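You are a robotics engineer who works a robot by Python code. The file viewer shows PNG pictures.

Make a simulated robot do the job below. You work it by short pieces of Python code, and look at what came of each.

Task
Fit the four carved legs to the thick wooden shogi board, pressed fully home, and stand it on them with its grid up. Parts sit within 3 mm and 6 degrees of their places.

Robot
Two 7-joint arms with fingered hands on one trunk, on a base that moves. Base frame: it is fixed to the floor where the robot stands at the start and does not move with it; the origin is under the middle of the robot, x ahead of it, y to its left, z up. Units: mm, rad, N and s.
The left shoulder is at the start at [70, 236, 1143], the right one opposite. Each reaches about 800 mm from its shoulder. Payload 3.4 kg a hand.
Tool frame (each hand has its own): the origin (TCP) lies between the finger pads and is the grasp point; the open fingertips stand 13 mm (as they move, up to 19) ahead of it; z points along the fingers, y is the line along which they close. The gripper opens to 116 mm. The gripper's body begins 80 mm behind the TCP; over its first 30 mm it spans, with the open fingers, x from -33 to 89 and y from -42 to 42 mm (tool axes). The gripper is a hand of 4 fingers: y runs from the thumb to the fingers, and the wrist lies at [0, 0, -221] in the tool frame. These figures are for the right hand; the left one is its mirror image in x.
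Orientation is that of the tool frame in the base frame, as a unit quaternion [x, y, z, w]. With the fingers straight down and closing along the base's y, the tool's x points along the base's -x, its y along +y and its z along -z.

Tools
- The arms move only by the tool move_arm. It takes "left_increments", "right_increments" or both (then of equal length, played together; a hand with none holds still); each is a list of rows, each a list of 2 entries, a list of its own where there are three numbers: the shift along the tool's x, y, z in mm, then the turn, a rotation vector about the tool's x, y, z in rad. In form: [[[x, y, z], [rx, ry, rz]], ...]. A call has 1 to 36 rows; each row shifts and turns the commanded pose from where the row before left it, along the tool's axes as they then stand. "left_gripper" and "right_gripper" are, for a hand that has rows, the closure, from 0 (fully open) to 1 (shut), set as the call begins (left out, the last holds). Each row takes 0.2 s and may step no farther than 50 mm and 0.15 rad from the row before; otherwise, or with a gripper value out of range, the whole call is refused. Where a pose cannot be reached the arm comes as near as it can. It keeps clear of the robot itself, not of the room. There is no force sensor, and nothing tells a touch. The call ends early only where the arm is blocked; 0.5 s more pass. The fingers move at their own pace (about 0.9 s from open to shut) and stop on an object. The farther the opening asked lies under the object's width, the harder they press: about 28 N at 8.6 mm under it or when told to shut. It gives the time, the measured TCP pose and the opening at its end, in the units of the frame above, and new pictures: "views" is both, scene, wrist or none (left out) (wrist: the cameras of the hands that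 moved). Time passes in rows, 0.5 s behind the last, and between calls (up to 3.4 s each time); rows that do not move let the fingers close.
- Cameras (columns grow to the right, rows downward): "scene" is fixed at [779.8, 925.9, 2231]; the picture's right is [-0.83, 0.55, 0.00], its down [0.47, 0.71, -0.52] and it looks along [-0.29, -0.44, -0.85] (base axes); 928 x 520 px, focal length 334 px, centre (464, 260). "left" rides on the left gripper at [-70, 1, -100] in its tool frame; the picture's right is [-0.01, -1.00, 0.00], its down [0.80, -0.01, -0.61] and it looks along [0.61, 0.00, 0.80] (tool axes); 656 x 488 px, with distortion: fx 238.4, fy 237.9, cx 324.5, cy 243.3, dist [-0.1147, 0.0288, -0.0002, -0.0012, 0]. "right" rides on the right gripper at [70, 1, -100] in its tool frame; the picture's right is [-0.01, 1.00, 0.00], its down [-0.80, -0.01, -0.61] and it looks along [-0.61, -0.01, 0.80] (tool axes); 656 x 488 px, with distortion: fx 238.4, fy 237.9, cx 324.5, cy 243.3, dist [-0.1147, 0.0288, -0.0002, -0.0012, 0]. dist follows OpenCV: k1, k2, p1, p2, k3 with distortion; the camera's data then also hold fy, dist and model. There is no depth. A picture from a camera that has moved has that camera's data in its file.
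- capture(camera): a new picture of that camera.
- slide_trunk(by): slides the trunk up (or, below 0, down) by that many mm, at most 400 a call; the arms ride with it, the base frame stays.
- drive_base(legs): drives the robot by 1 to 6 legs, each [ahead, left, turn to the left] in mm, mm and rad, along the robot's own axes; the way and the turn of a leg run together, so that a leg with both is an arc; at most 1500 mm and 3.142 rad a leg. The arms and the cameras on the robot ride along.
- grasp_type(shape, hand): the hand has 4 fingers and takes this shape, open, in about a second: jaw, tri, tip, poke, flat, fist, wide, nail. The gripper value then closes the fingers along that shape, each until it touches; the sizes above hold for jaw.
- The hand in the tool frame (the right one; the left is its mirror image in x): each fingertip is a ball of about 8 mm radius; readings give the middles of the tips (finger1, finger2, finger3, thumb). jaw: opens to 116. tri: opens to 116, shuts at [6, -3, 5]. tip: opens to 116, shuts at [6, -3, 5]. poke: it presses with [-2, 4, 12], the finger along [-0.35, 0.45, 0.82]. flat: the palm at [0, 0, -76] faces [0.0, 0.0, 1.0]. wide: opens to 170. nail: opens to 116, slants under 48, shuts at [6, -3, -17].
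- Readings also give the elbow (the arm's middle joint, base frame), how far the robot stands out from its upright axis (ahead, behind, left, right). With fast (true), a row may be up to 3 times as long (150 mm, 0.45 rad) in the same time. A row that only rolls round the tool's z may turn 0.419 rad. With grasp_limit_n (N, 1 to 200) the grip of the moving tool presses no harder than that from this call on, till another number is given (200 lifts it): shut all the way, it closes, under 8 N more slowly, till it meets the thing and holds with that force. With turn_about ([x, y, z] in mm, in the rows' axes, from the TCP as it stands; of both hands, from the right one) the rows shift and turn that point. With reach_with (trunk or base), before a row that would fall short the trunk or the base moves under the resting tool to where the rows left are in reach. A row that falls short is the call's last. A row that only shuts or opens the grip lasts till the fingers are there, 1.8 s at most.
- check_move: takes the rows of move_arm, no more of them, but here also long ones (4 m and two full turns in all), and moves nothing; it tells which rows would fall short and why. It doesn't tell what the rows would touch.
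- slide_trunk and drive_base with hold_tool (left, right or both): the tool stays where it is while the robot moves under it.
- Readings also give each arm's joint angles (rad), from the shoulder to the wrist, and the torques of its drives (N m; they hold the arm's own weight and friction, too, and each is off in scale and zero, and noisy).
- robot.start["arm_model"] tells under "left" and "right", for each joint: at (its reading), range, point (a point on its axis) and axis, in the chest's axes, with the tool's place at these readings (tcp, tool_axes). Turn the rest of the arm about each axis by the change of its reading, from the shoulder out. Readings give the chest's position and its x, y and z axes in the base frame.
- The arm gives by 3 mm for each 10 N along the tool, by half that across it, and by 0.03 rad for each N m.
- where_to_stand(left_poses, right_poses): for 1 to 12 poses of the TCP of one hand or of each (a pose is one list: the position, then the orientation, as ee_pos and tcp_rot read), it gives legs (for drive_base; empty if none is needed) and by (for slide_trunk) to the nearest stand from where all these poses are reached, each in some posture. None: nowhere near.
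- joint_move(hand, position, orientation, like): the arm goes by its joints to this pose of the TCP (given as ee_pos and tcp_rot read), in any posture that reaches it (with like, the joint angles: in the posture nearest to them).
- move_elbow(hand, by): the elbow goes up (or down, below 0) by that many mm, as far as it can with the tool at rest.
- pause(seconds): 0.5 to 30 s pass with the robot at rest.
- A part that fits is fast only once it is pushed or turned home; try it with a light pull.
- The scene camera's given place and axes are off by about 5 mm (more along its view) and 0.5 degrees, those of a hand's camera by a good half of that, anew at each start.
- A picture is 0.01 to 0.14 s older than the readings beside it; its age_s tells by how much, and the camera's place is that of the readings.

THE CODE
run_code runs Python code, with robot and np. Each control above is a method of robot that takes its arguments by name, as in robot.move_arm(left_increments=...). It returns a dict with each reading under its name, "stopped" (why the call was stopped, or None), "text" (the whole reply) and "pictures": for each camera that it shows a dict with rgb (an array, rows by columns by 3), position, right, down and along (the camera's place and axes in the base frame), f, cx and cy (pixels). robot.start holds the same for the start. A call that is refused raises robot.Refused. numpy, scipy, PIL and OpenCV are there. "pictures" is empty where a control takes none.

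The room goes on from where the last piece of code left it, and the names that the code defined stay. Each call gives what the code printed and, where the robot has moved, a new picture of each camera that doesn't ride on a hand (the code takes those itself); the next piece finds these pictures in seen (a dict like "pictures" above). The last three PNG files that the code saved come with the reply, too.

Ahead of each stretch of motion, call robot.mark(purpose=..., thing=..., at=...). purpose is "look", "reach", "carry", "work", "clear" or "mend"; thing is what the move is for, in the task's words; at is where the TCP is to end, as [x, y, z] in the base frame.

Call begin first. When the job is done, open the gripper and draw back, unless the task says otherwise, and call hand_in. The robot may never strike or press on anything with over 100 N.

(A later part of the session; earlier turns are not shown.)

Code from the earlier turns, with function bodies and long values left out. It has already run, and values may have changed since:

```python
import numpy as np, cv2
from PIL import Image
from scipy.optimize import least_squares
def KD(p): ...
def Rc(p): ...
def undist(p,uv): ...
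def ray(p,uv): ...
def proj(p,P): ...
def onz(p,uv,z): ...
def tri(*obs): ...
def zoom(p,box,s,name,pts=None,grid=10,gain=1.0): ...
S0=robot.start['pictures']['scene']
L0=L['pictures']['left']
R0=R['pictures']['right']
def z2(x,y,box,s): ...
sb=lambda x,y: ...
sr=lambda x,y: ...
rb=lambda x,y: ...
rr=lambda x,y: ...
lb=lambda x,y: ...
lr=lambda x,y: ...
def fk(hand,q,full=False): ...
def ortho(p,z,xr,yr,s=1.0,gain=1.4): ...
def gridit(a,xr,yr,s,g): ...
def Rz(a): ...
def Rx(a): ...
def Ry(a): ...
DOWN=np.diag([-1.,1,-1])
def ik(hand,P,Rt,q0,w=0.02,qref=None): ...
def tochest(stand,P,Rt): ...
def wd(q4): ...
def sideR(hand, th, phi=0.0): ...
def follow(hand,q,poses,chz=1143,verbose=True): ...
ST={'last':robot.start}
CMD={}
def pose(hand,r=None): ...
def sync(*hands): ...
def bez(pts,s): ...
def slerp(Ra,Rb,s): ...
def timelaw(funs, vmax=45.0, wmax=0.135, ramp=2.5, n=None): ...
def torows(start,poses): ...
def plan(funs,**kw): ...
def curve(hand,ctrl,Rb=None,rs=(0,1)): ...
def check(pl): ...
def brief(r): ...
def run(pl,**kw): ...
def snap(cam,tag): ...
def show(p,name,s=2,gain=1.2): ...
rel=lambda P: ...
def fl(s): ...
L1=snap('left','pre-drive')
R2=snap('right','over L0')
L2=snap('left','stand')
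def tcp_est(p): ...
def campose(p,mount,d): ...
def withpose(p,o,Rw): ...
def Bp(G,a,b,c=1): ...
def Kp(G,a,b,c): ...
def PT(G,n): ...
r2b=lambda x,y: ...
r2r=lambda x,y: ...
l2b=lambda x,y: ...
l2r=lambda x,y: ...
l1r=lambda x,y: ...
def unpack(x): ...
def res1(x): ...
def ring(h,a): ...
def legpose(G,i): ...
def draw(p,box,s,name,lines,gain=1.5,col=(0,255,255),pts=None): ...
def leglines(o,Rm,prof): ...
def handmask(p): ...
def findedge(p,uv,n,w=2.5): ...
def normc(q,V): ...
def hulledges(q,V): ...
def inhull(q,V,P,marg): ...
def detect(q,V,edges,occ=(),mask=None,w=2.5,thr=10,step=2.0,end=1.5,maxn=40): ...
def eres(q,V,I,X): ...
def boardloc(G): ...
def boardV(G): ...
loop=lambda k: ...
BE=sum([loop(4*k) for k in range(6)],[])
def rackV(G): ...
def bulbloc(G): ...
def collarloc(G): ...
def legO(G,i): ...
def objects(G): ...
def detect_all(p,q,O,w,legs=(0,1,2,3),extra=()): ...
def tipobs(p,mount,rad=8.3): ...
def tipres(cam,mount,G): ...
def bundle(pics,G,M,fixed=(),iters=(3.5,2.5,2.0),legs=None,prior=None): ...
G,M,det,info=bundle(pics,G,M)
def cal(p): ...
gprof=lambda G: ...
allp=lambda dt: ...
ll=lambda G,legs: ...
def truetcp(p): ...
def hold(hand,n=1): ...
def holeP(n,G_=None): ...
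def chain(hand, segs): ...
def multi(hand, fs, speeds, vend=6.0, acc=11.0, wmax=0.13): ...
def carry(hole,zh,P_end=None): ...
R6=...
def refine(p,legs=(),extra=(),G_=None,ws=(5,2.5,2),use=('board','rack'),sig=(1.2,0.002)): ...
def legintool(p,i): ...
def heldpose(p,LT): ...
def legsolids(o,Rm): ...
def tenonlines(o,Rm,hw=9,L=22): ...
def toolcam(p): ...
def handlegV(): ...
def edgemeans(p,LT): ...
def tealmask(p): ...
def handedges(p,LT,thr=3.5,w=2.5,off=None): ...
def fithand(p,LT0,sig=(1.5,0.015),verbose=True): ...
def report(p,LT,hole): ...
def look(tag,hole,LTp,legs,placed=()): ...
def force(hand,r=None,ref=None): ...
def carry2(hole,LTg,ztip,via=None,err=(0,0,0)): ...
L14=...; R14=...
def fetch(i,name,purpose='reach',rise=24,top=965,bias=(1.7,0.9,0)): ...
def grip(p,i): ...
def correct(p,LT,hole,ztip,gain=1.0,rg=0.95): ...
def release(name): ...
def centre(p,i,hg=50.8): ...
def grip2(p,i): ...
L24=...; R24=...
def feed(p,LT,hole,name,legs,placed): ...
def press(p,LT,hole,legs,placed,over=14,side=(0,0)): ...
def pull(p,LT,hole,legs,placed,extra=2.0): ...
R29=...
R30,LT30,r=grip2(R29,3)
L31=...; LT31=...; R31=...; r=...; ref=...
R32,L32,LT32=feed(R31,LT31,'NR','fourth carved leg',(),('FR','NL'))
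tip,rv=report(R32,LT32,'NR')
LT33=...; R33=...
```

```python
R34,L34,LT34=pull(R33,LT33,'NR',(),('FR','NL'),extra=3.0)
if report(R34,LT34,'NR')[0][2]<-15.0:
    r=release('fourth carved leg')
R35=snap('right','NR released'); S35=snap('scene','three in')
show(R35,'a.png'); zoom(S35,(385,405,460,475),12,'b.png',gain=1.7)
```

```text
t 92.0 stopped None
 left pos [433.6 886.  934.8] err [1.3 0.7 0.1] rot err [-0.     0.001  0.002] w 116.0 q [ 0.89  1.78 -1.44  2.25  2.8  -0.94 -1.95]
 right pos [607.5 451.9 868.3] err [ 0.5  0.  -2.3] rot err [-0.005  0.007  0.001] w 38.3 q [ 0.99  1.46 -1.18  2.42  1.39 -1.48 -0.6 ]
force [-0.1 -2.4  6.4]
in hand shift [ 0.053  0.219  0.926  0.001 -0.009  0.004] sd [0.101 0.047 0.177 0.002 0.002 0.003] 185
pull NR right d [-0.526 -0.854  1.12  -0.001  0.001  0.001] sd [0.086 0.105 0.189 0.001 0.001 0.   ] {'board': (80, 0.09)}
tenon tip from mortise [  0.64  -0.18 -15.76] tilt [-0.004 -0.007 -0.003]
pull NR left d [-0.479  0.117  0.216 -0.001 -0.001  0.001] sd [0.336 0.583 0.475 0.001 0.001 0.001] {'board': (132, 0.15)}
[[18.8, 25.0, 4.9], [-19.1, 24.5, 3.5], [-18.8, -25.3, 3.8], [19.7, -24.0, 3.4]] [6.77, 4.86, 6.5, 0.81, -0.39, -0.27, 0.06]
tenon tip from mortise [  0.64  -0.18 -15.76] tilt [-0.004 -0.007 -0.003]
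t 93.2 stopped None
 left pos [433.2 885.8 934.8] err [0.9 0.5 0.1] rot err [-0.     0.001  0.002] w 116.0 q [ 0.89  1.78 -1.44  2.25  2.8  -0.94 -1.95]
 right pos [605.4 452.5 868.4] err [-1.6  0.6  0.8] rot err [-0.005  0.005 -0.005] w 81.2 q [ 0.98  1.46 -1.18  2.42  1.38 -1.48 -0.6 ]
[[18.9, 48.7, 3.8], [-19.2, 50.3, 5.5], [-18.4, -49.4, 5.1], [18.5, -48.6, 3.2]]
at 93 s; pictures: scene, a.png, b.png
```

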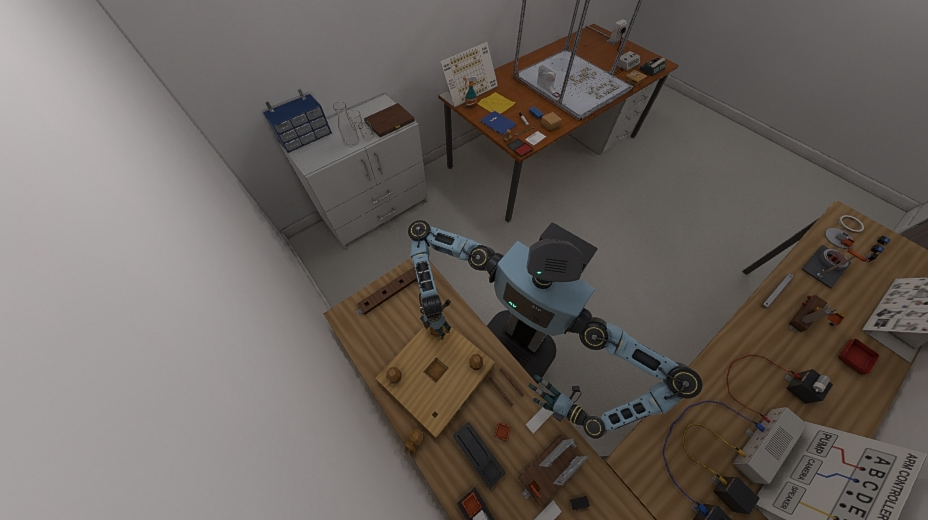

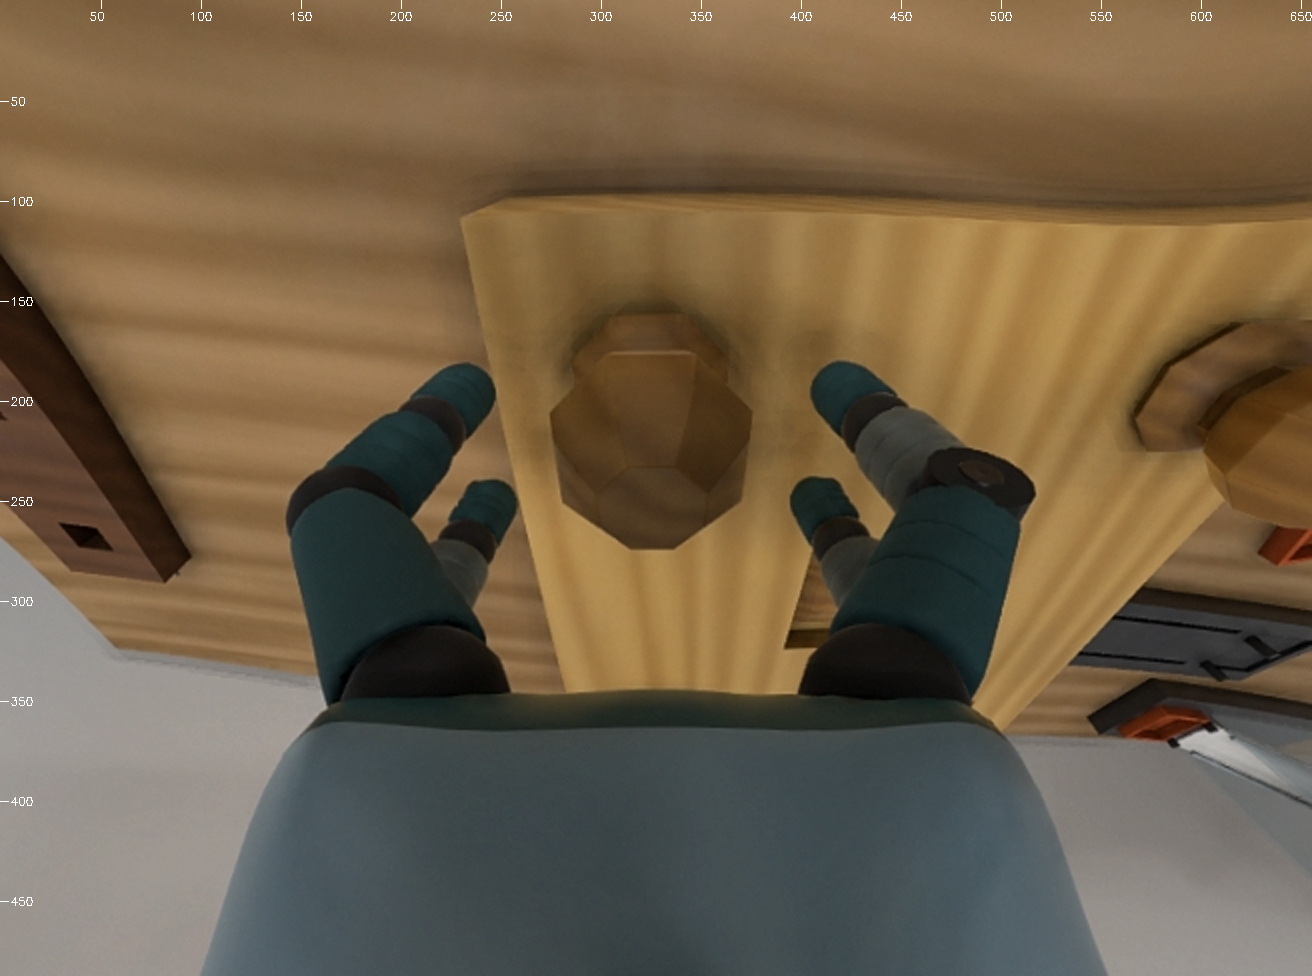

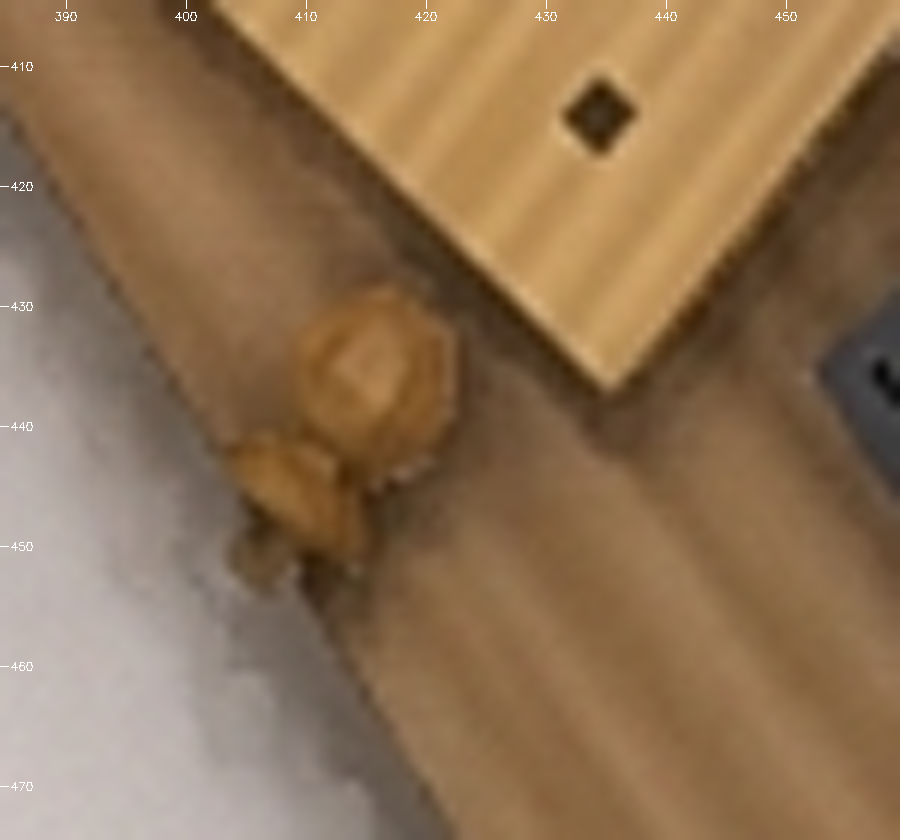

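```python
cS=campose(S0,M['scene'],np.zeros(6)); S35c=withpose(S35,*cS); R14c=cal(R14); L14c=cal(L14)
PROF=[(0,23),(6,27),(15,15),(20,14),(31,24),(41.7,27.7),(54.6,25),(70,12.6)]
def lying(x):
    # bulb centre x,y, yaw of the foot->tenon direction; lies on a flat
    ax=-np.array([np.cos(x[2]),np.sin(x[2]),0]); ax[2]=0.02; ax/=np.linalg.norm(ax)   # leg's +h
    up=np.array([0,0,1.]); up=up-ax*(up@ax); up/=np.linalg.norm(up)
    Rm=np.c_[up,np.cross(ax,up),ax]
    return np.array([x[0],x[1],G['zt']+27.7])-41.7*ax,Rm
def fitlying(x,views,ws=(5,3,2)):
    x=np.array(x,float); Vb=np.concatenate([ring(h,a) for h,a in PROF[4:]]); Vc=np.concatenate([ring(h,a) for h,a in PROF[:3]])
    for w in ws:
        o,Rm=lying(x); dets=[]
        for q,src in views:
            q=dict(q); q['src']=src; B=Vb@Rm.T+o; C=Vc@Rm.T+o; bv=boardV(G)
            occ=[bv] if normc(q,bv)[1].min()>5 else [bv[[2,26]].tolist()+[Bp(G,182,0),Bp(G,182,0,0),Bp(G,150,166),Bp(G,150,0)]]
            occ=[np.array(u) for u in occ]
            dets.append((q,Vb,detect(q,B,hulledges(q,B),occ=occ+[C],w=w,thr=6,end=.5,step=1)))
            dets.append((q,Vc,detect(q,C,hulledges(q,C),occ=occ+[B],w=w,thr=6,end=.5,step=1)))
        def f(x):
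            o,Rm=lying(x); e=np.concatenate([eres(q,V_@Rm.T+o,I,X) for q,V_,(I,X,_) in dets if len(I)])/0.5
            return np.sign(e)*np.sqrt(np.log1p(e**2))
        x=least_squares(f,x,x_scale=[1,1,.02]).x
    return x,dets
XL,dets=fitlying([885,757,0.38],[(S35c,S35),(R14c,R14)]); print(XL, 'board frame',Rz(-G['byaw'])@(np.r_[XL[:2],0]-[G['bx'],G['by'],0]))
o,Rm=lying(XL)
a=draw(S35c,(395,420,435,460),16,'a.png',leglines(o,Rm,PROF)+tenonlines(o,Rm,8,24),gain=1.7); b=draw(R14c,(460,225,540,305),8,'a.png',leglines(o,Rm,PROF)+tenonlines(o,Rm,8,24))
Image.fromarray(np.hstack([a,b])).save('a.png')
print('skirting foot',onz(cal(R2),(150,202.5),0),onz(cal(R2),(240,201.5),0),onz(cal(R0),(270,210),0),onz(cal(L1),(600,365),0))
print('table back edge',onz(R14c,(460,266),G['zt']),onz(R14c,(553,279),G['zt']),onz(cal(R29),(330,315.5),G['zt']))
zoom(R2,(60,185,270,235),6,'b.png',gain=1.3)
zoom(R6,(400,0,656,380),3,'c.png',gain=1.5,grid=20)
```

```text
[890.905 757.277   0.396] board frame [232.641 103.628   0.   ]
skirting foot [1074.153 -757.077    0.   ] [1029.049 -256.354    0.   ] [1046.634 -292.242    0.   ] [955.578 320.563   0.   ]
table back edge [940.666 741.964 759.425] [924.822 915.028 759.425] [986.988 165.76  759.425]
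at 93 s; pictures: a.png, b.png, c.png
```

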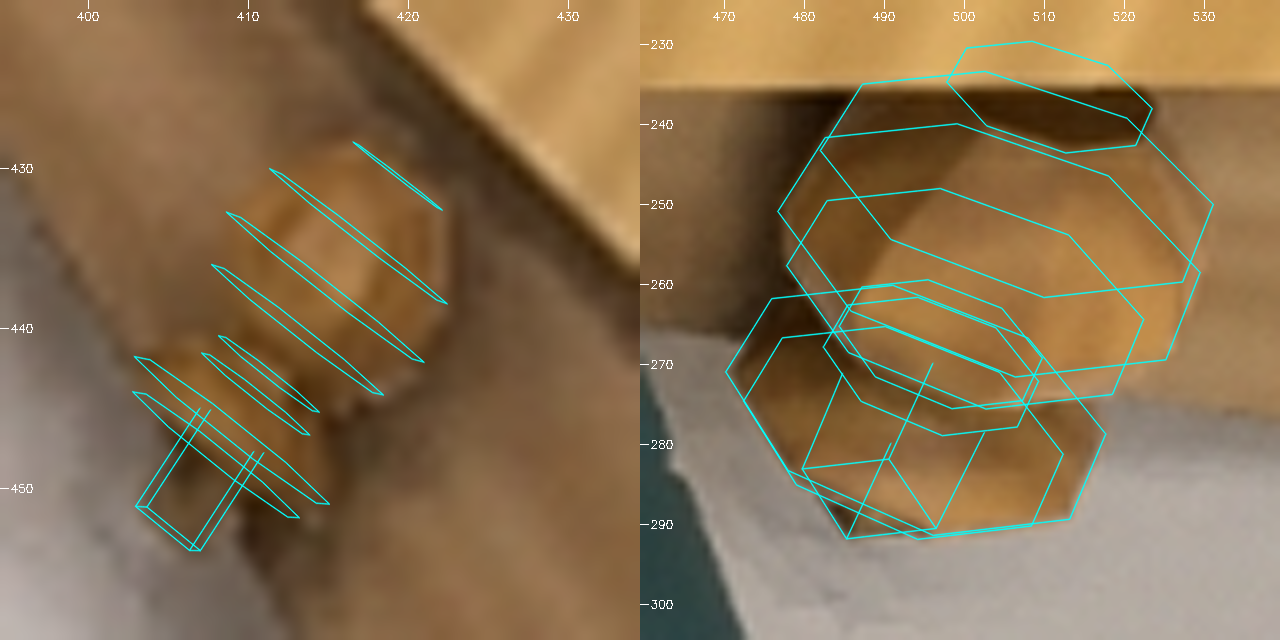

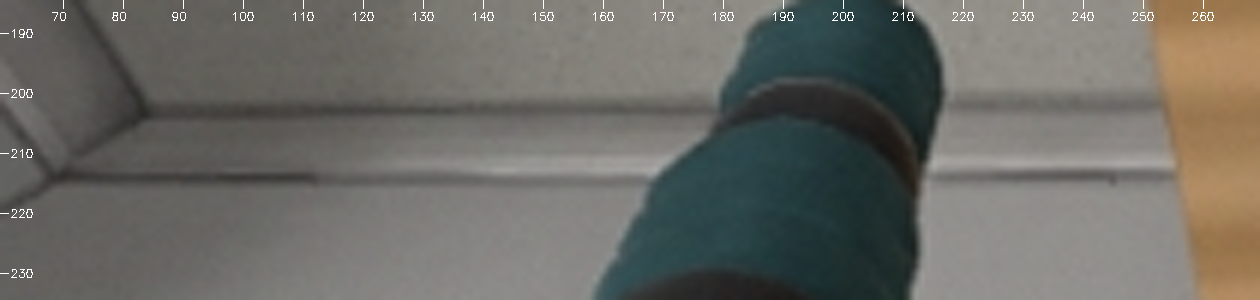

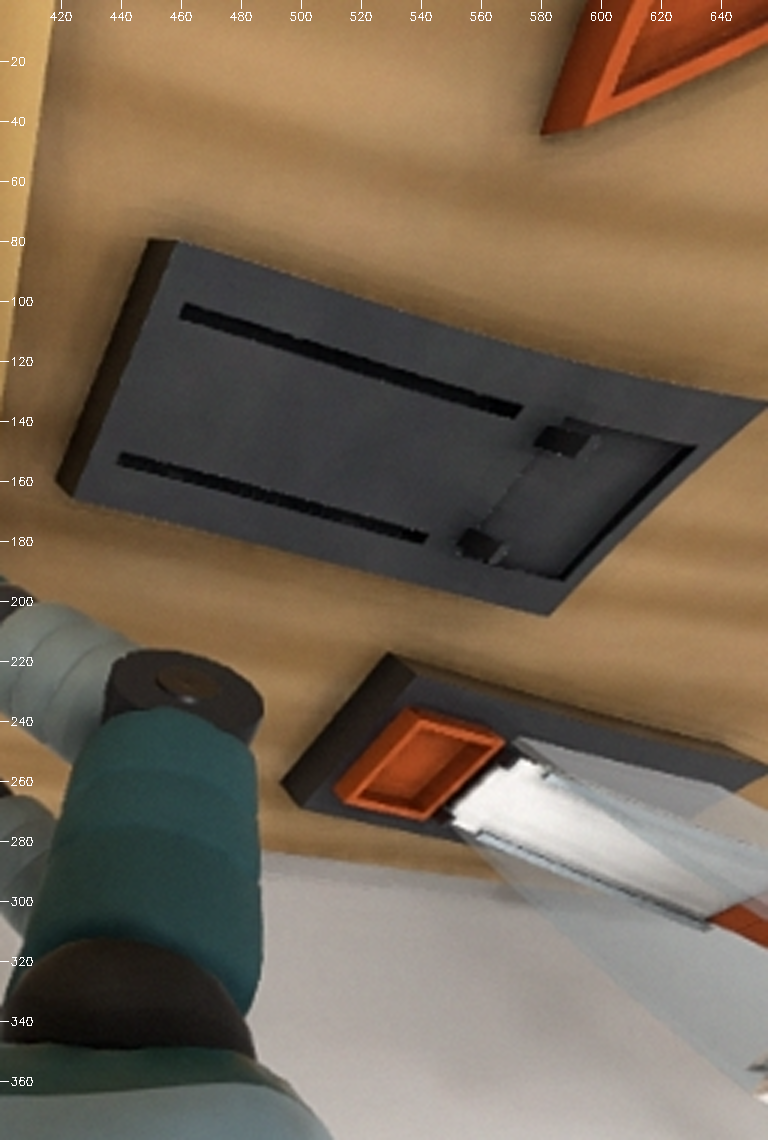

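```python
def toolgrid(P,Rm,xs=(-33,0,33,89),zs=(13,-80,-110,-221),y=0):
    ln=[np.array([[x,y,zs[0]],[x,y,zs[-1]]])@Rm.T+P for x in xs]+[np.array([[xs[0],y,z],[xs[-1],y,z]])@Rm.T+P for z in zs]
    return ln
P,Rm=truetcp(R31); draw(cal(L31),(100,40,310,200),6,'a.png',toolgrid(P,Rm),gain=1.7)
P,Rm=truetcp(R24); draw(cal(L24),(0,20,360,260),3,'b.png',toolgrid(P,Rm),gain=1.7)
Pl,Rl=pose('left'); draw(S35c,(515,360,625,445),11,'c.png',toolgrid(Pl,Rl,xs=(-89,-33,0,33)),gain=1.9);
```

```text
at 93 s; pictures: a.png, b.png, c.png
```

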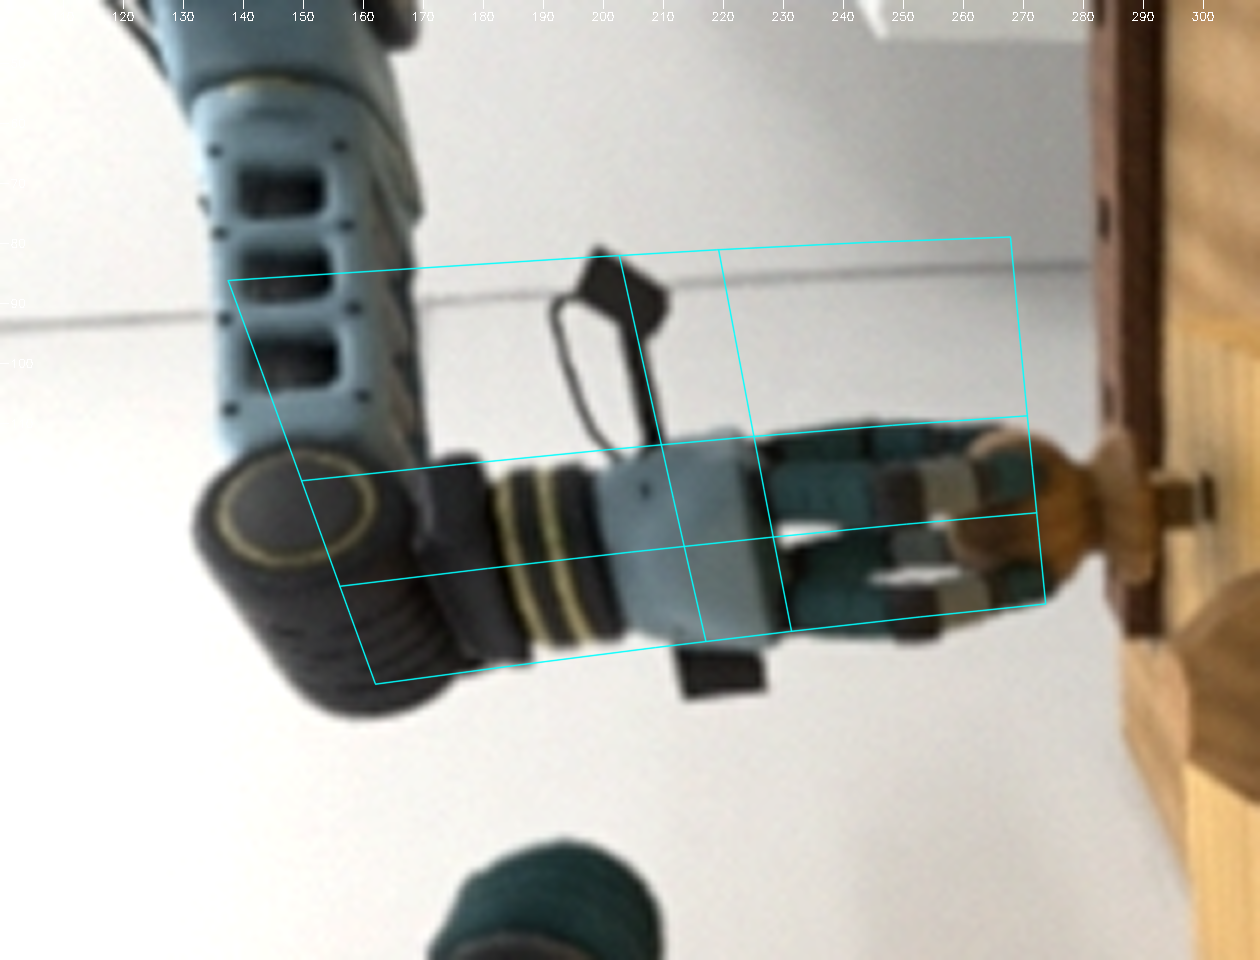

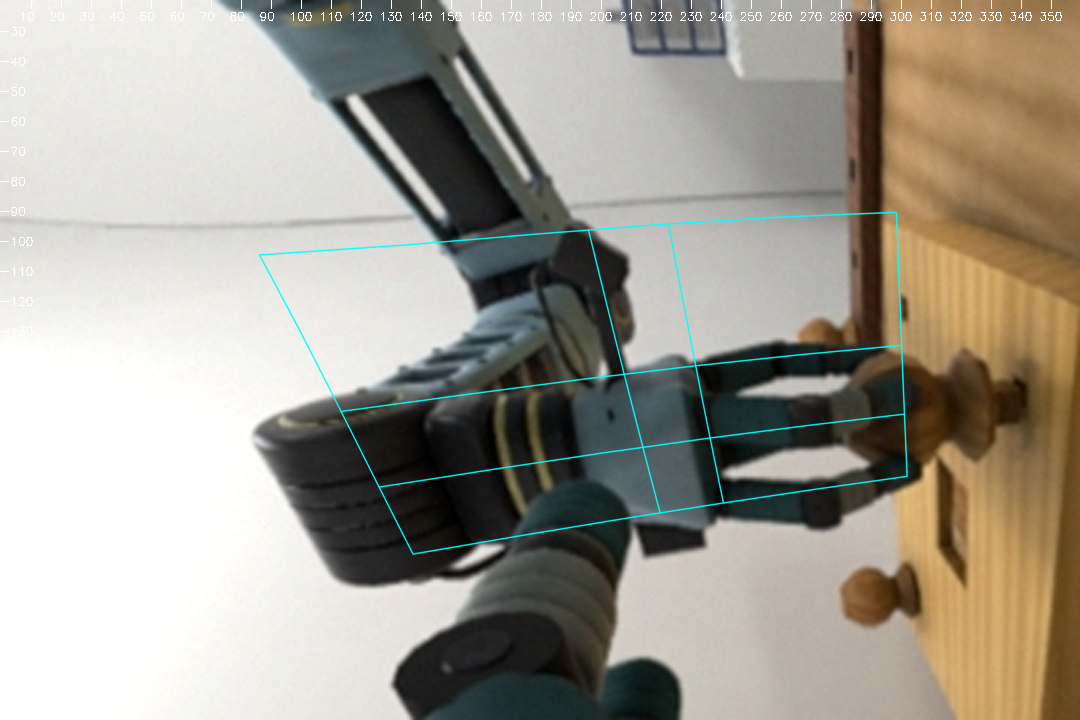

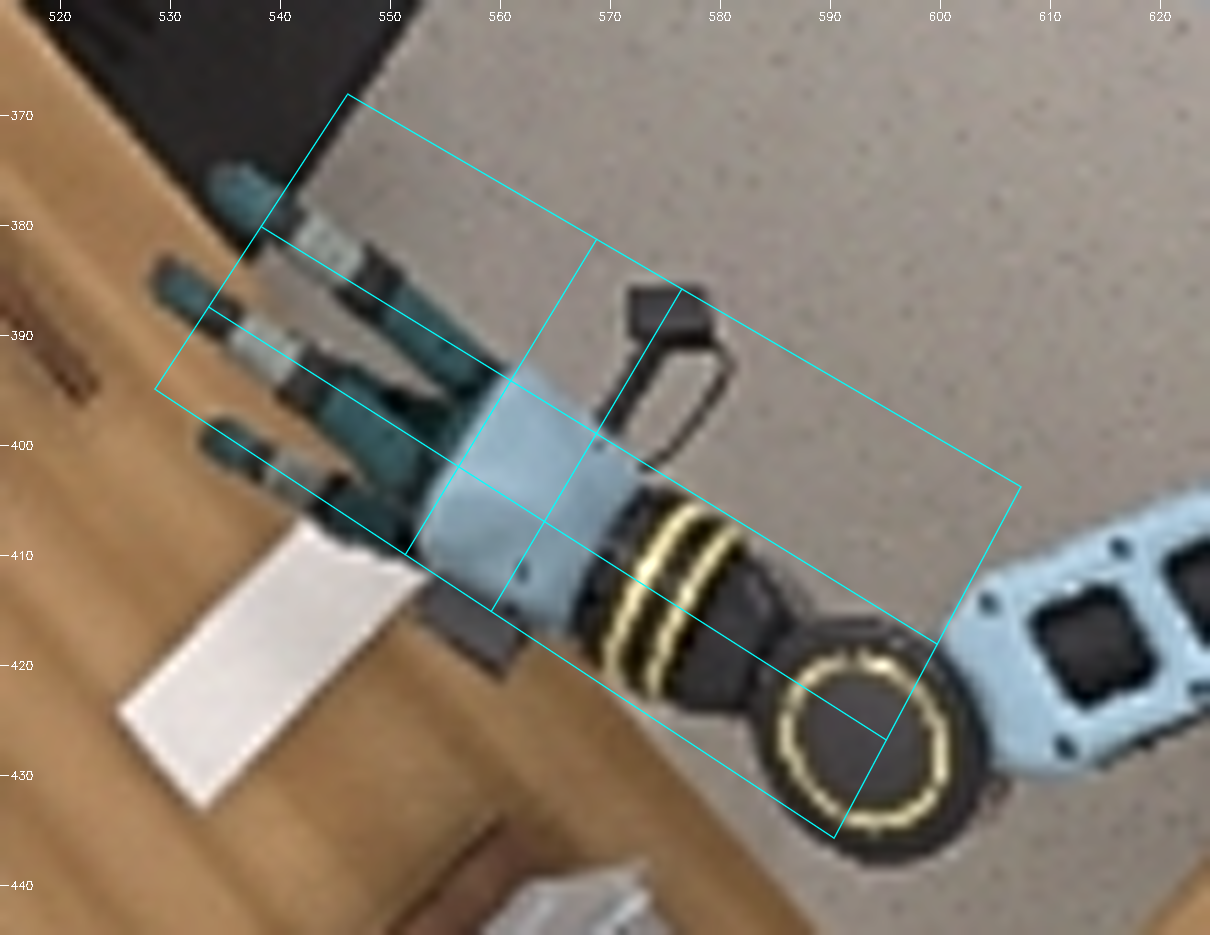

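```python
S0c=withpose(S0,*cS); L0c=cal(L0); R2c=cal(R2); R6c=cal(R6)
print('e-stop',tri((S0c,(476.5,282.5)),(L0c,(394.3,176.5))))
print('led',tri((S0c,(457.2,256)),(L0c,(453.3,178.3))))
zb=tri((S0c,(476.5,282.5)),(L0c,(394.3,176.5)))[0][2]-12
print('column foot',onz(L0c,(390,221.5),zb),onz(L0c,(438,221.5),zb))
# chest: same points seen at two stands
S2c=withpose(S35,*cS); st=ST['last']['robot x, y, heading']
def tochestcam(q,st):
    Rr=Rz(-st[2]); return withpose(q,Rr@(q['position']-[st[0],st[1],0]),Rr@Rc(q).T)
print('chest led',tri((S0c,(463.8,174.2)),(tochestcam(S2c,st),(512,304.5))))
for yy in (80,120,150):
    d=ray(S0c,(489,208)); t=(yy-S0c['position'][1])/d[1]; print('chest low corner if y',yy,(S0c['position']+t*d).round())
def height(q,bot,top):
    B=onz(q,bot,G['zt']); d=ray(q,top); t=(B-q['position'])[:2]@d[:2]/(d[:2]@d[:2]); return B.round(),round((q['position']+t*d)[2]-G['zt'],1)
print('grey box',height(R6c,(449,79.5),(459,79.7)),'tray',height(R6c,(580,44),(595.5,42)),'ramp base',height(R6c,(529,217),(538,224)))
print('strip',height(cal(L2),(504,189),(498,186)))
print('tray corners',[onz(S0c,u,G['zt']+12).round() for u in [(498.5,421.5),(510,426),(506.5,440.5),(493.7,435.5)]])
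print('box corners',[onz(S0c,u,G['zt']+12).round() for u in [(468,421),(452.5,435),(490,488),(505,472)]])
zoom(S35,(470,400,620,520),8,'a.png',gain=1.8)
```

```text
e-stop (array([139.984, 122.523, 243.761]), [array([ 0.1, -0.2]), array([-0.2, -0.3])])
led (array([ 120.762, -146.736,  198.307]), [array([-0.2, -0.1]), array([-0.3,  0.2])])
column foot [-76.933  99.256 231.761] [ -73.094 -123.589  231.761]
chest led (array([ 131.893,  -45.605, 1078.043]), [array([-0.1,  0. ]), array([ 0.1, -0.1])])
chest low corner if y 80 [ 61.  80. 910.]
chest low corner if y 120 [ 95. 120. 972.]
chest low corner if y 150 [ 121.  150. 1018.]
grey box (array([690., 823., 759.]), np.float64(19.9)) tray (array([633., 920., 759.]), np.float64(12.8)) ramp base (array([ 790., 1014.,  759.]), np.float64(17.5))
strip (array([446., 868., 759.]), np.float64(7.5))
tray corners [array([591., 890., 771.]), array([563., 927., 771.]), array([605., 959., 771.]), array([636., 919., 771.])]
box corners [array([690., 822., 771.]), array([767., 829., 771.]), array([ 746., 1046.,  771.]), array([ 672., 1037.,  771.])]
at 93 s; pictures: a.png
```

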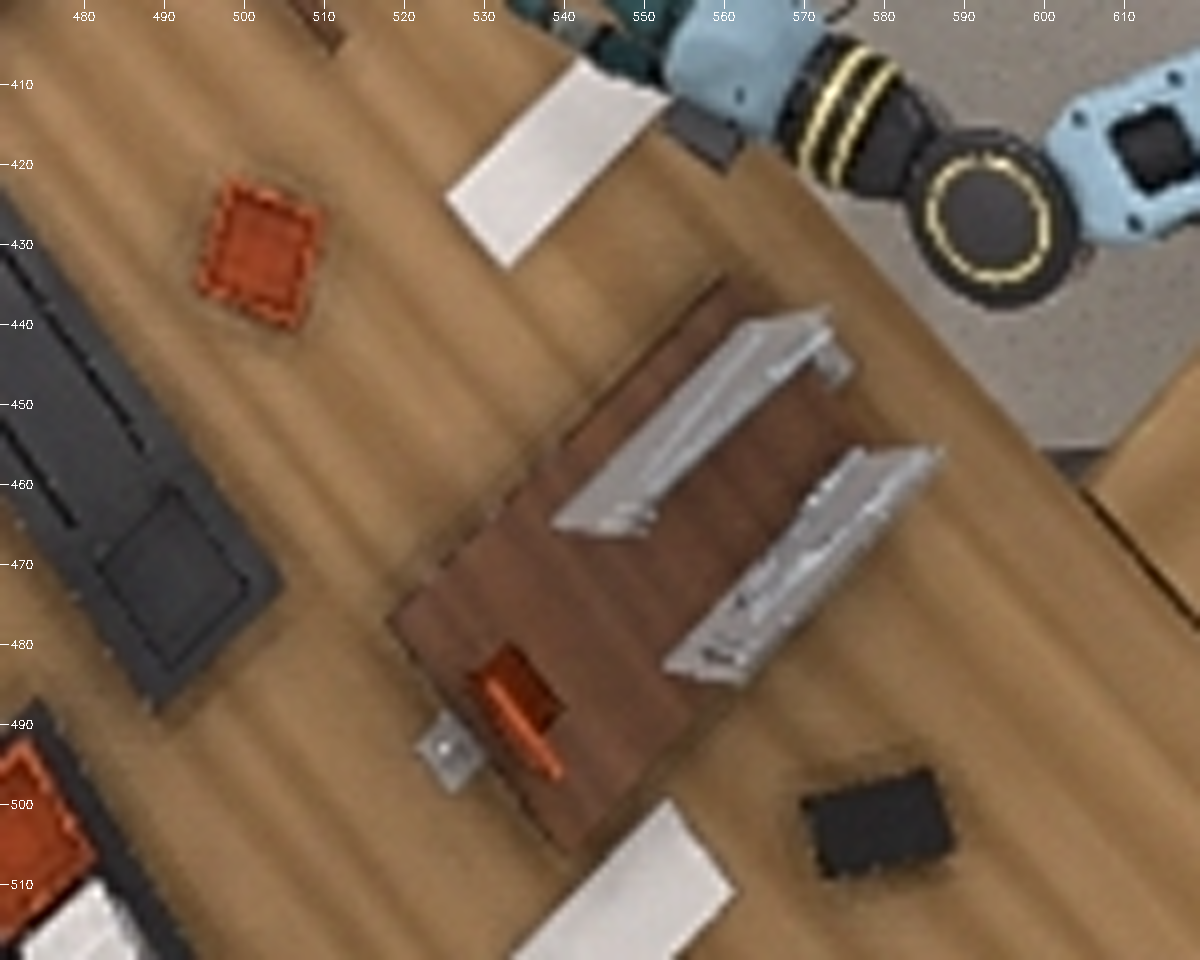

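```python
Bc=np.array([G['bx'],G['by'],0]); RB=Rz(G['byaw'])
DST=385.; ST2=np.r_[(Bc-RB@[DST,0,0])[:2],G['byaw']]; print(ST2)
ALPHA=np.radians(10)
def pickR(yaw,al=ALPHA):
    a=np.array([np.cos(yaw),np.sin(yaw),0]); up=np.array([0,0,1.])
    z=np.sin(al)*a-np.cos(al)*up; x=np.cos(al)*a+np.sin(al)*up
    return np.c_[x,np.cross(z,x),z]
def insR(al=ALPHA,yaw=0.):   # robot-relative: points to the right, camera up
    d=Rz(yaw)@np.array([0,-1.,0]); up=np.array([0,0,1.])
    z=np.cos(al)*d-np.sin(al)*up; x=-np.cos(al)*up-np.sin(al)*d
    return np.c_[x,np.cross(z,x),z]
qL=np.array(ST['last']['left_joint angles']); qR=np.array(ST['last']['right_joint angles'])
for chz in (1143,1080):
    print('chest',chz)
    Rp=pickR(XL[2]-G['byaw']); Ri=insR(); Rs=sideR('left',0.35)
    seq=[([290+(560-290)*s,190-86*s,935+25*s],slerp(Rs,Rp,s)) for s in (0.33,0.66,1)]+[([DST+231,103,791],Rp),([DST+215,103,900],Rp)]
    seq+=[([DST+215-89*s,105,915],slerp(Rp,Ri,s)) for s in (0.33,0.66,1)]+[([DST+126,114,861],Ri),([DST+100,210,880],Ri),([DST,185,794],sideR('left',0.38))]
    seq+=[([DST,180,794+(852-794)*s+140*np.sin(np.pi*s)],sideR('left',0.38*max(0,1-2*s),np.pi*s)) for s in (0.25,0.5,0.75,1)]
    follow('left',qL,seq,chz)
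    print(' right')
    Rs=sideR('right',0.35)
    seq=[([323+57*s,-273-17*s,900+100*s],slerp(DOWN,Rs,s)) for s in (0.33,0.66,1)]+[([DST,-260,930],Rs),([DST,-185,794],sideR('right',0.38))]
    seq+=[([DST,-180,794+(852-794)*s+140*np.sin(np.pi*s)],sideR('right',0.38*max(0,1-2*s),np.pi*s)) for s in (0.25,0.5,0.75,1)]
    follow('right',qR,seq,chz)
```

```text
[327.411 483.977   0.285]
chest 1143
   [379. 162. 943.] [ 1.16  1.47 -1.31  2.2   2.11 -0.92 -1.06] 0.0 elbow [ 120.  504. 1129.]
   [468. 133. 952.] [ 1.45  1.   -1.41  1.95  1.67 -1.25 -0.56] 0.0 elbow [ 239.  449. 1129.]
   [560 104 960] [ 1.64  0.46 -1.57  1.42  1.48 -1.53 -0.5 ] 0.0 elbow [ 323.  331. 1163.]
   [616. 103. 791.] [ 1.36  0.22 -1.68  0.89  1.37 -1.21 -0.73] 0.0 elbow [ 334.  265. 1084.]
   [600. 103. 900.] [ 1.54  0.35 -1.62  1.16  1.43 -1.41 -0.63] 0.0 elbow [ 334.  300. 1136.]
   [571. 105. 915.] [ 1.43  0.44 -1.4   1.    1.81 -1.5  -0.51] 0.0 elbow [ 325.  325. 1114.]
   [541. 105. 915.] [ 1.21  0.61 -1.24  1.05  2.18 -1.43 -0.29] 0.0 elbow [ 295.  369. 1069.]
   [511. 105. 915.] [ 0.85  0.83 -1.09  1.32  2.6  -1.13 -0.12] 0.0 elbow [ 230.  419. 1021.]
   [511. 114. 861.] [ 0.8   0.75 -1.1   1.15  2.61 -1.2  -0.26] 0.0 elbow [ 232.  402. 1002.]
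   [485. 210. 880.] [ 0.76  0.96 -1.05  1.17  2.68 -1.37 -0.3 ] 0.0 elbow [ 200.  444. 1025.]
   [385. 185. 794.] [ 0.32  1.12 -0.86  1.6   2.45 -1.06 -1.88] 0.0 elbow [ 128.  471. 1019.]
   [385. 180. 907.] [ 0.49  1.18 -0.89  1.64  2.71 -1.29 -1.07] 0.0 elbow [ 141.  479. 1043.]
   [385. 180. 963.] [ 0.17  1.27 -0.55  1.81  2.86 -1.18 -0.29] 0.0 elbow [ 108.  491. 1053.]
   [385. 180. 936.] [ 0.23  1.24 -0.67  1.75  2.86 -1.2   0.43] 0.0 elbow [ 114.  487. 1046.]
   [385. 180. 852.] [ 0.33  1.08 -0.89  1.49  2.83 -1.27  1.04] 0.0 elbow [ 132.  465. 1010.]
 right
   [ 342. -279.  933.] [ 1.1   1.65 -1.14  2.24  1.92 -1.3  -1.03] 0.0 elbow [  75. -513. 1152.]
   [ 361. -284.  966.] [ 1.11  1.69 -1.22  2.01  2.38 -1.26 -1.43] 0.0 elbow [  66. -513. 1154.]
   [ 380 -290 1000] [ 1.07  1.62 -1.29  1.76  2.8  -1.36 -1.73] 0.0 elbow [  83. -512. 1143.]
   [ 385. -260.  930.] [ 0.98  1.51 -1.38  1.74  2.79 -1.22 -1.87] 0.0 elbow [ 106. -509. 1123.]
   [ 385. -185.  794.] [ 0.79  1.2  -1.47  1.61  2.74 -0.96 -2.06] 0.0 elbow [ 158. -483. 1057.]
   [ 385. -180.  907.] [ 0.83  1.24 -1.32  1.65  2.86 -1.24 -1.19] 0.0 elbow [ 156. -488. 1071.]
   [ 385. -180.  963.] [ 0.19  1.27 -0.56  1.82  2.86 -1.17 -0.29] 0.0 elbow [ 109. -494. 1052.]
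   [ 385. -180.  936.] [ 0.24  1.24 -0.68  1.76  2.86 -1.18  0.43] 0.0 elbow [ 114. -490. 1045.]
   [ 385. -180.  852.] [ 0.34  1.08 -0.9   1.5   2.83 -1.26  1.04] 0.0 elbow [ 133. -469. 1009.]
chest 1080
   [379. 162. 943.] [ 1.26  1.48 -1.21  2.22  2.19 -1.05 -0.94] 0.0 elbow [ 119.  504. 1075.]
   [468. 133. 952.] [ 1.57  0.97 -1.34  1.92  1.77 -1.37 -0.54] 0.0 elbow [ 244.  445. 1087.]
   [560 104 960] [ 1.75  0.44 -1.53  1.36  1.56 -1.63 -0.54] 0.0 elbow [ 322.  325. 1129.]
   [616. 103. 791.] [ 1.48  0.27 -1.66  1.01  1.42 -1.31 -0.69] 0.0 elbow [ 337.  280. 1053.]
   [600. 103. 900.] [ 1.65  0.34 -1.59  1.16  1.5  -1.51 -0.64] 0.0 elbow [ 333.  300. 1103.]
   [571. 105. 915.] [ 1.55  0.43 -1.39  1.    1.86 -1.6  -0.47] 0.0 elbow [ 327.  324. 1081.]
   [541. 105. 915.] [ 1.33  0.64 -1.24  1.11  2.23 -1.47 -0.18] 0.0 elbow [ 297.  377. 1034.]
   [511. 105. 915.] [ 0.98  0.92 -1.13  1.45  2.65 -1.09 -0.  ] 0.0 elbow [230. 435. 988.]
   [511. 114. 861.] [ 0.9   0.87 -1.14  1.33  2.66 -1.14 -0.14] 0.0 elbow [229. 426. 969.]
   [485. 210. 880.] [ 0.87  1.08 -1.09  1.34  2.74 -1.33 -0.19] 0.0 elbow [191. 463. 993.]
   [385. 185. 794.] [ 0.5   1.3  -0.99  1.78  2.57 -1.01 -1.82] 0.0 elbow [ 127.  491. 1004.]
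   [385. 180. 907.] [ 0.67  1.31 -0.99  1.77  2.82 -1.26 -0.99] 0.0 elbow [ 137.  493. 1018.]
   [385. 180. 963.] [ 0.04  1.3  -0.26  1.92  2.86 -1.16 -0.11] 0.0 elbow [  98.  496. 1003.]
   [385. 180. 936.] [ 0.09  1.29 -0.38  1.88  2.86 -1.17  0.6 ] 0.0 elbow [101. 494. 999.]
   [385. 180. 852.] [ 0.19  1.17 -0.64  1.69  2.81 -1.22  1.21] 0.0 elbow [113. 480. 966.]
 right
   [ 342. -279.  933.] [ 1.2   1.63 -1.01  2.22  2.03 -1.48 -0.96] 0.0 elbow [  79. -512. 1091.]
   [ 361. -284.  966.] [ 1.2   1.69 -1.1   2.    2.42 -1.39 -1.29] 0.0 elbow [  65. -513. 1094.]
   [ 380 -290 1000] [ 1.16  1.65 -1.2   1.79  2.82 -1.42 -1.56] 0.0 elbow [  76. -513. 1087.]
   [ 385. -260.  930.] [ 1.06  1.59 -1.3   1.82  2.79 -1.27 -1.71] 0.0 elbow [  91. -512. 1075.]
   [ 385. -185.  794.] [ 0.87  1.33 -1.43  1.78  2.7  -0.96 -1.9 ] 0.0 elbow [ 140. -497. 1024.]
   [ 385. -180.  907.] [ 0.84  1.33 -1.18  1.78  2.86 -1.24 -1.03] 0.0 elbow [ 141. -497. 1027.]
   [ 385. -180.  963.] [ 0.06  1.31 -0.28  1.93  2.86 -1.15 -0.11] 0.0 elbow [  99. -500. 1003.]
   [ 385. -180.  936.] [ 0.11  1.3  -0.4   1.89  2.86 -1.16  0.6 ] 0.0 elbow [ 102. -498.  998.]
   [ 385. -180.  852.] [ 0.2   1.18 -0.65  1.7   2.81 -1.21  1.21] 0.0 elbow [ 114. -483.  965.]
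at 93 s; pictures: none, as the robot has not moved
```

```python
st=np.array(ST['last']['robot x, y, heading']); print(st)
def W(P,st_=None):
    s=st if st_ is None else st_; return Rz(s[2])@np.array(P,float)+[s[0],s[1],0]
def WR(Rm,st_=None): return Rz((st if st_ is None else st_)[2])@Rm
Pr0=CMD['right'][0]
fr=curve('right',[Pr0+[0,0,90],Pr0+[0,0,120],W([385,-290,1000])],WR(sideR('right',0.35)),rs=(0.22,1))
fl=curve('left',[W([430,170,975]),W([560,104,960])],WR(pickR(XL[2]-G['byaw'])))
pl=plan({'left':fl,'right':fr}); print(len(pl['left'])); print(np.array([p for p,_ in pl['right']]).round().T)
c=check(pl)
if 'every row is in reach' in c['text']:
    robot.mark(purpose='mend',thing='fallen carved leg',at=W([560,104,960],ST2).round().tolist())
    r=run(pl,right_gripper=0.0,left_gripper=0.0)
    R36=snap('right','side'); L36=snap('left','down'); show(R36,'a.png'); show(L36,'b.png')
```

```text
[214.2   613.5     0.309]
14
[[ 607.  607.  607.  608.  610.  612.  616.  621.  627.  636.  646.  658.  666.  669.]
 [ 452.  452.  452.  452.  452.  452.  452.  452.  453.  453.  453.  454.  454.  454.]
 [ 873.  889.  911.  929.  943.  955.  966.  975.  982.  988.  993.  997.  999. 1000.]]
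every row is in reach
left fingertips at the last pose, as now bent (base frame): [[726.0, 816.0, 952.0], [761.0, 832.0, 959.0], [707.0, 952.0, 959.0], [672.0, 937.0, 952.0]]
right fingertips at the last pose, as now bent (base frame): [[645.0, 470.0, 1045.0], [680.0, 482.0, 1046.0], [691.0, 449.0, 952.0], [655.0, 437.0, 953.0]]
t 97.5 stopped None
 left pos [715.3 885.5 960.8] err [-0.8  2.6  0.8] rot err [ 0.001  0.003 -0.001] w 116.0 q [ 1.5   0.46 -1.35  1.45  1.33 -1.66 -0.51]
 right pos [ 668.4  454.8 1002.1] err [-0.8  0.5  2.1] rot err [-0.001 -0.001 -0.006] w 115.5 q [ 1.14  1.64 -1.35  1.77  2.8  -1.36 -1.72]
at 97 s; pictures: scene, a.png, b.png
```

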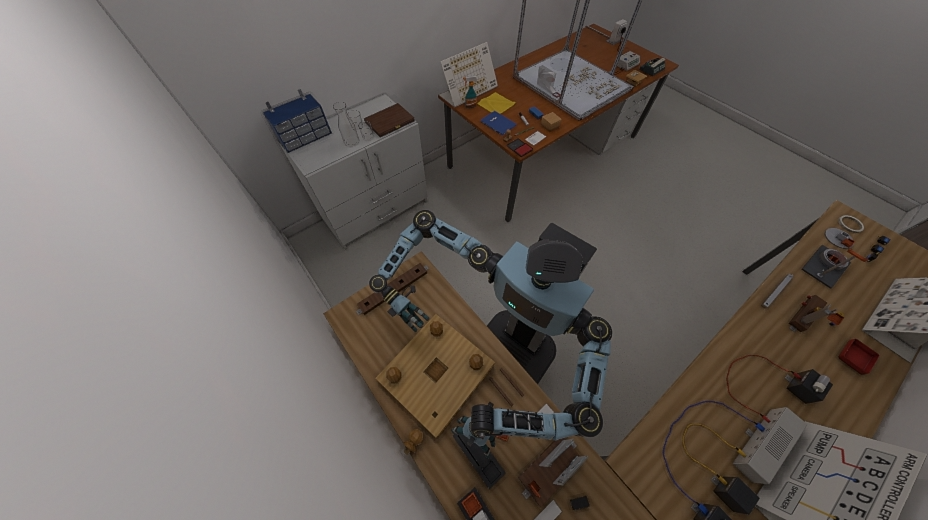

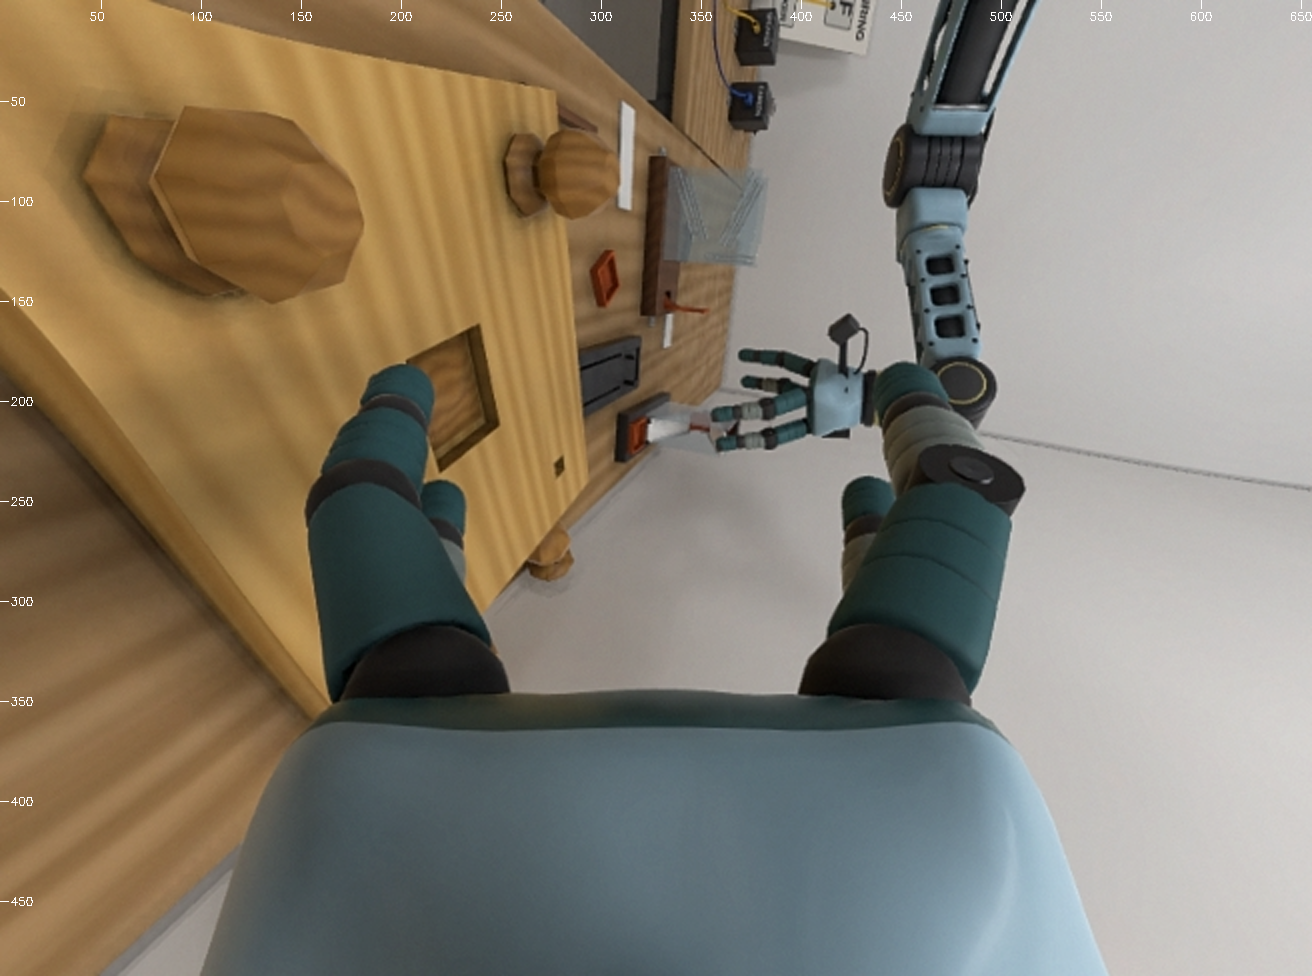

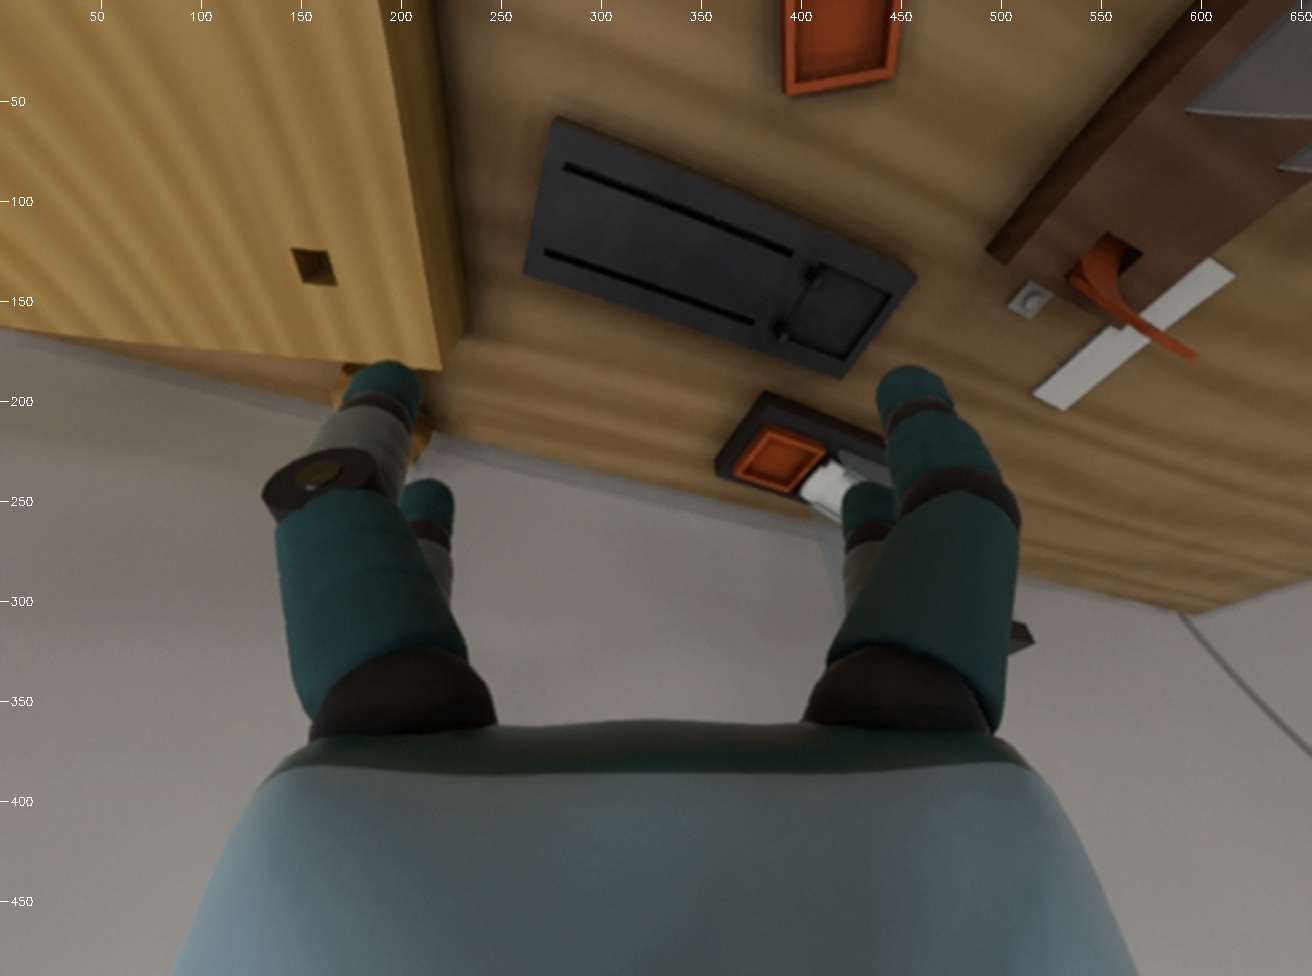

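```python
x,y,h=ST['last']['robot x, y, heading']; th=ST2[2]-h
d=Rz(-h-th/2)@np.array([ST2[0]-x,ST2[1]-y,0]); print(d,th)
r=robot.drive_base(legs=[[float(d[0]),float(d[1]),float(th)]]); ST['last']=r; sync(); st=np.array(r['robot x, y, heading']); print(r['stopped'],st,r['chest position'])
R37=snap('right','stand2'); L37=snap('left','stand2')
PLACED=['FR','NL','NR']
def placedsolids(): return sum([legsolids(holeP(h),Rz(G['byaw'])) for h in PLACED],[])
o,Rm=lying(XL)
dr=refine(R37,extra=placedsolids(),use=('board',)); dl=refine(L37,extra=placedsolids(),use=('board',))
for h,p in (('left',L37),('right',R37)): CMD[h]=truetcp(p); print(h,CMD[h][0])
V=boardV(G)
draw(cal(L37),(0,0,656,380),2,'a.png',[V[list(e)] for e in BE]+leglines(o,Rm,PROF),pts=allp(dl))
draw(cal(R37),(0,0,656,380),2,'b.png',[V[list(e)] for e in BE],pts=allp(dr));
```

```text
[  70.321 -156.996    0.   ] -0.023649543950526375
None [328.9  483.7    0.29] [331.8, 487.4, 1139.5]
stand2 right d [ 0.26  -1.492 -0.152  0.001 -0.001 -0.   ] sd [0.383 0.259 0.341 0.001 0.001 0.001] {'board': (158, 0.08)}
stand2 left d [-0.35  -1.885  0.344 -0.001  0.    -0.001] sd [0.243 0.171 0.184 0.001 0.002 0.   ] {'board': (110, 0.09)}
left [836.279 744.97  960.051]
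right [ 779.993  314.641 1001.476]
at 100 s; pictures: scene, a.png, b.png
```

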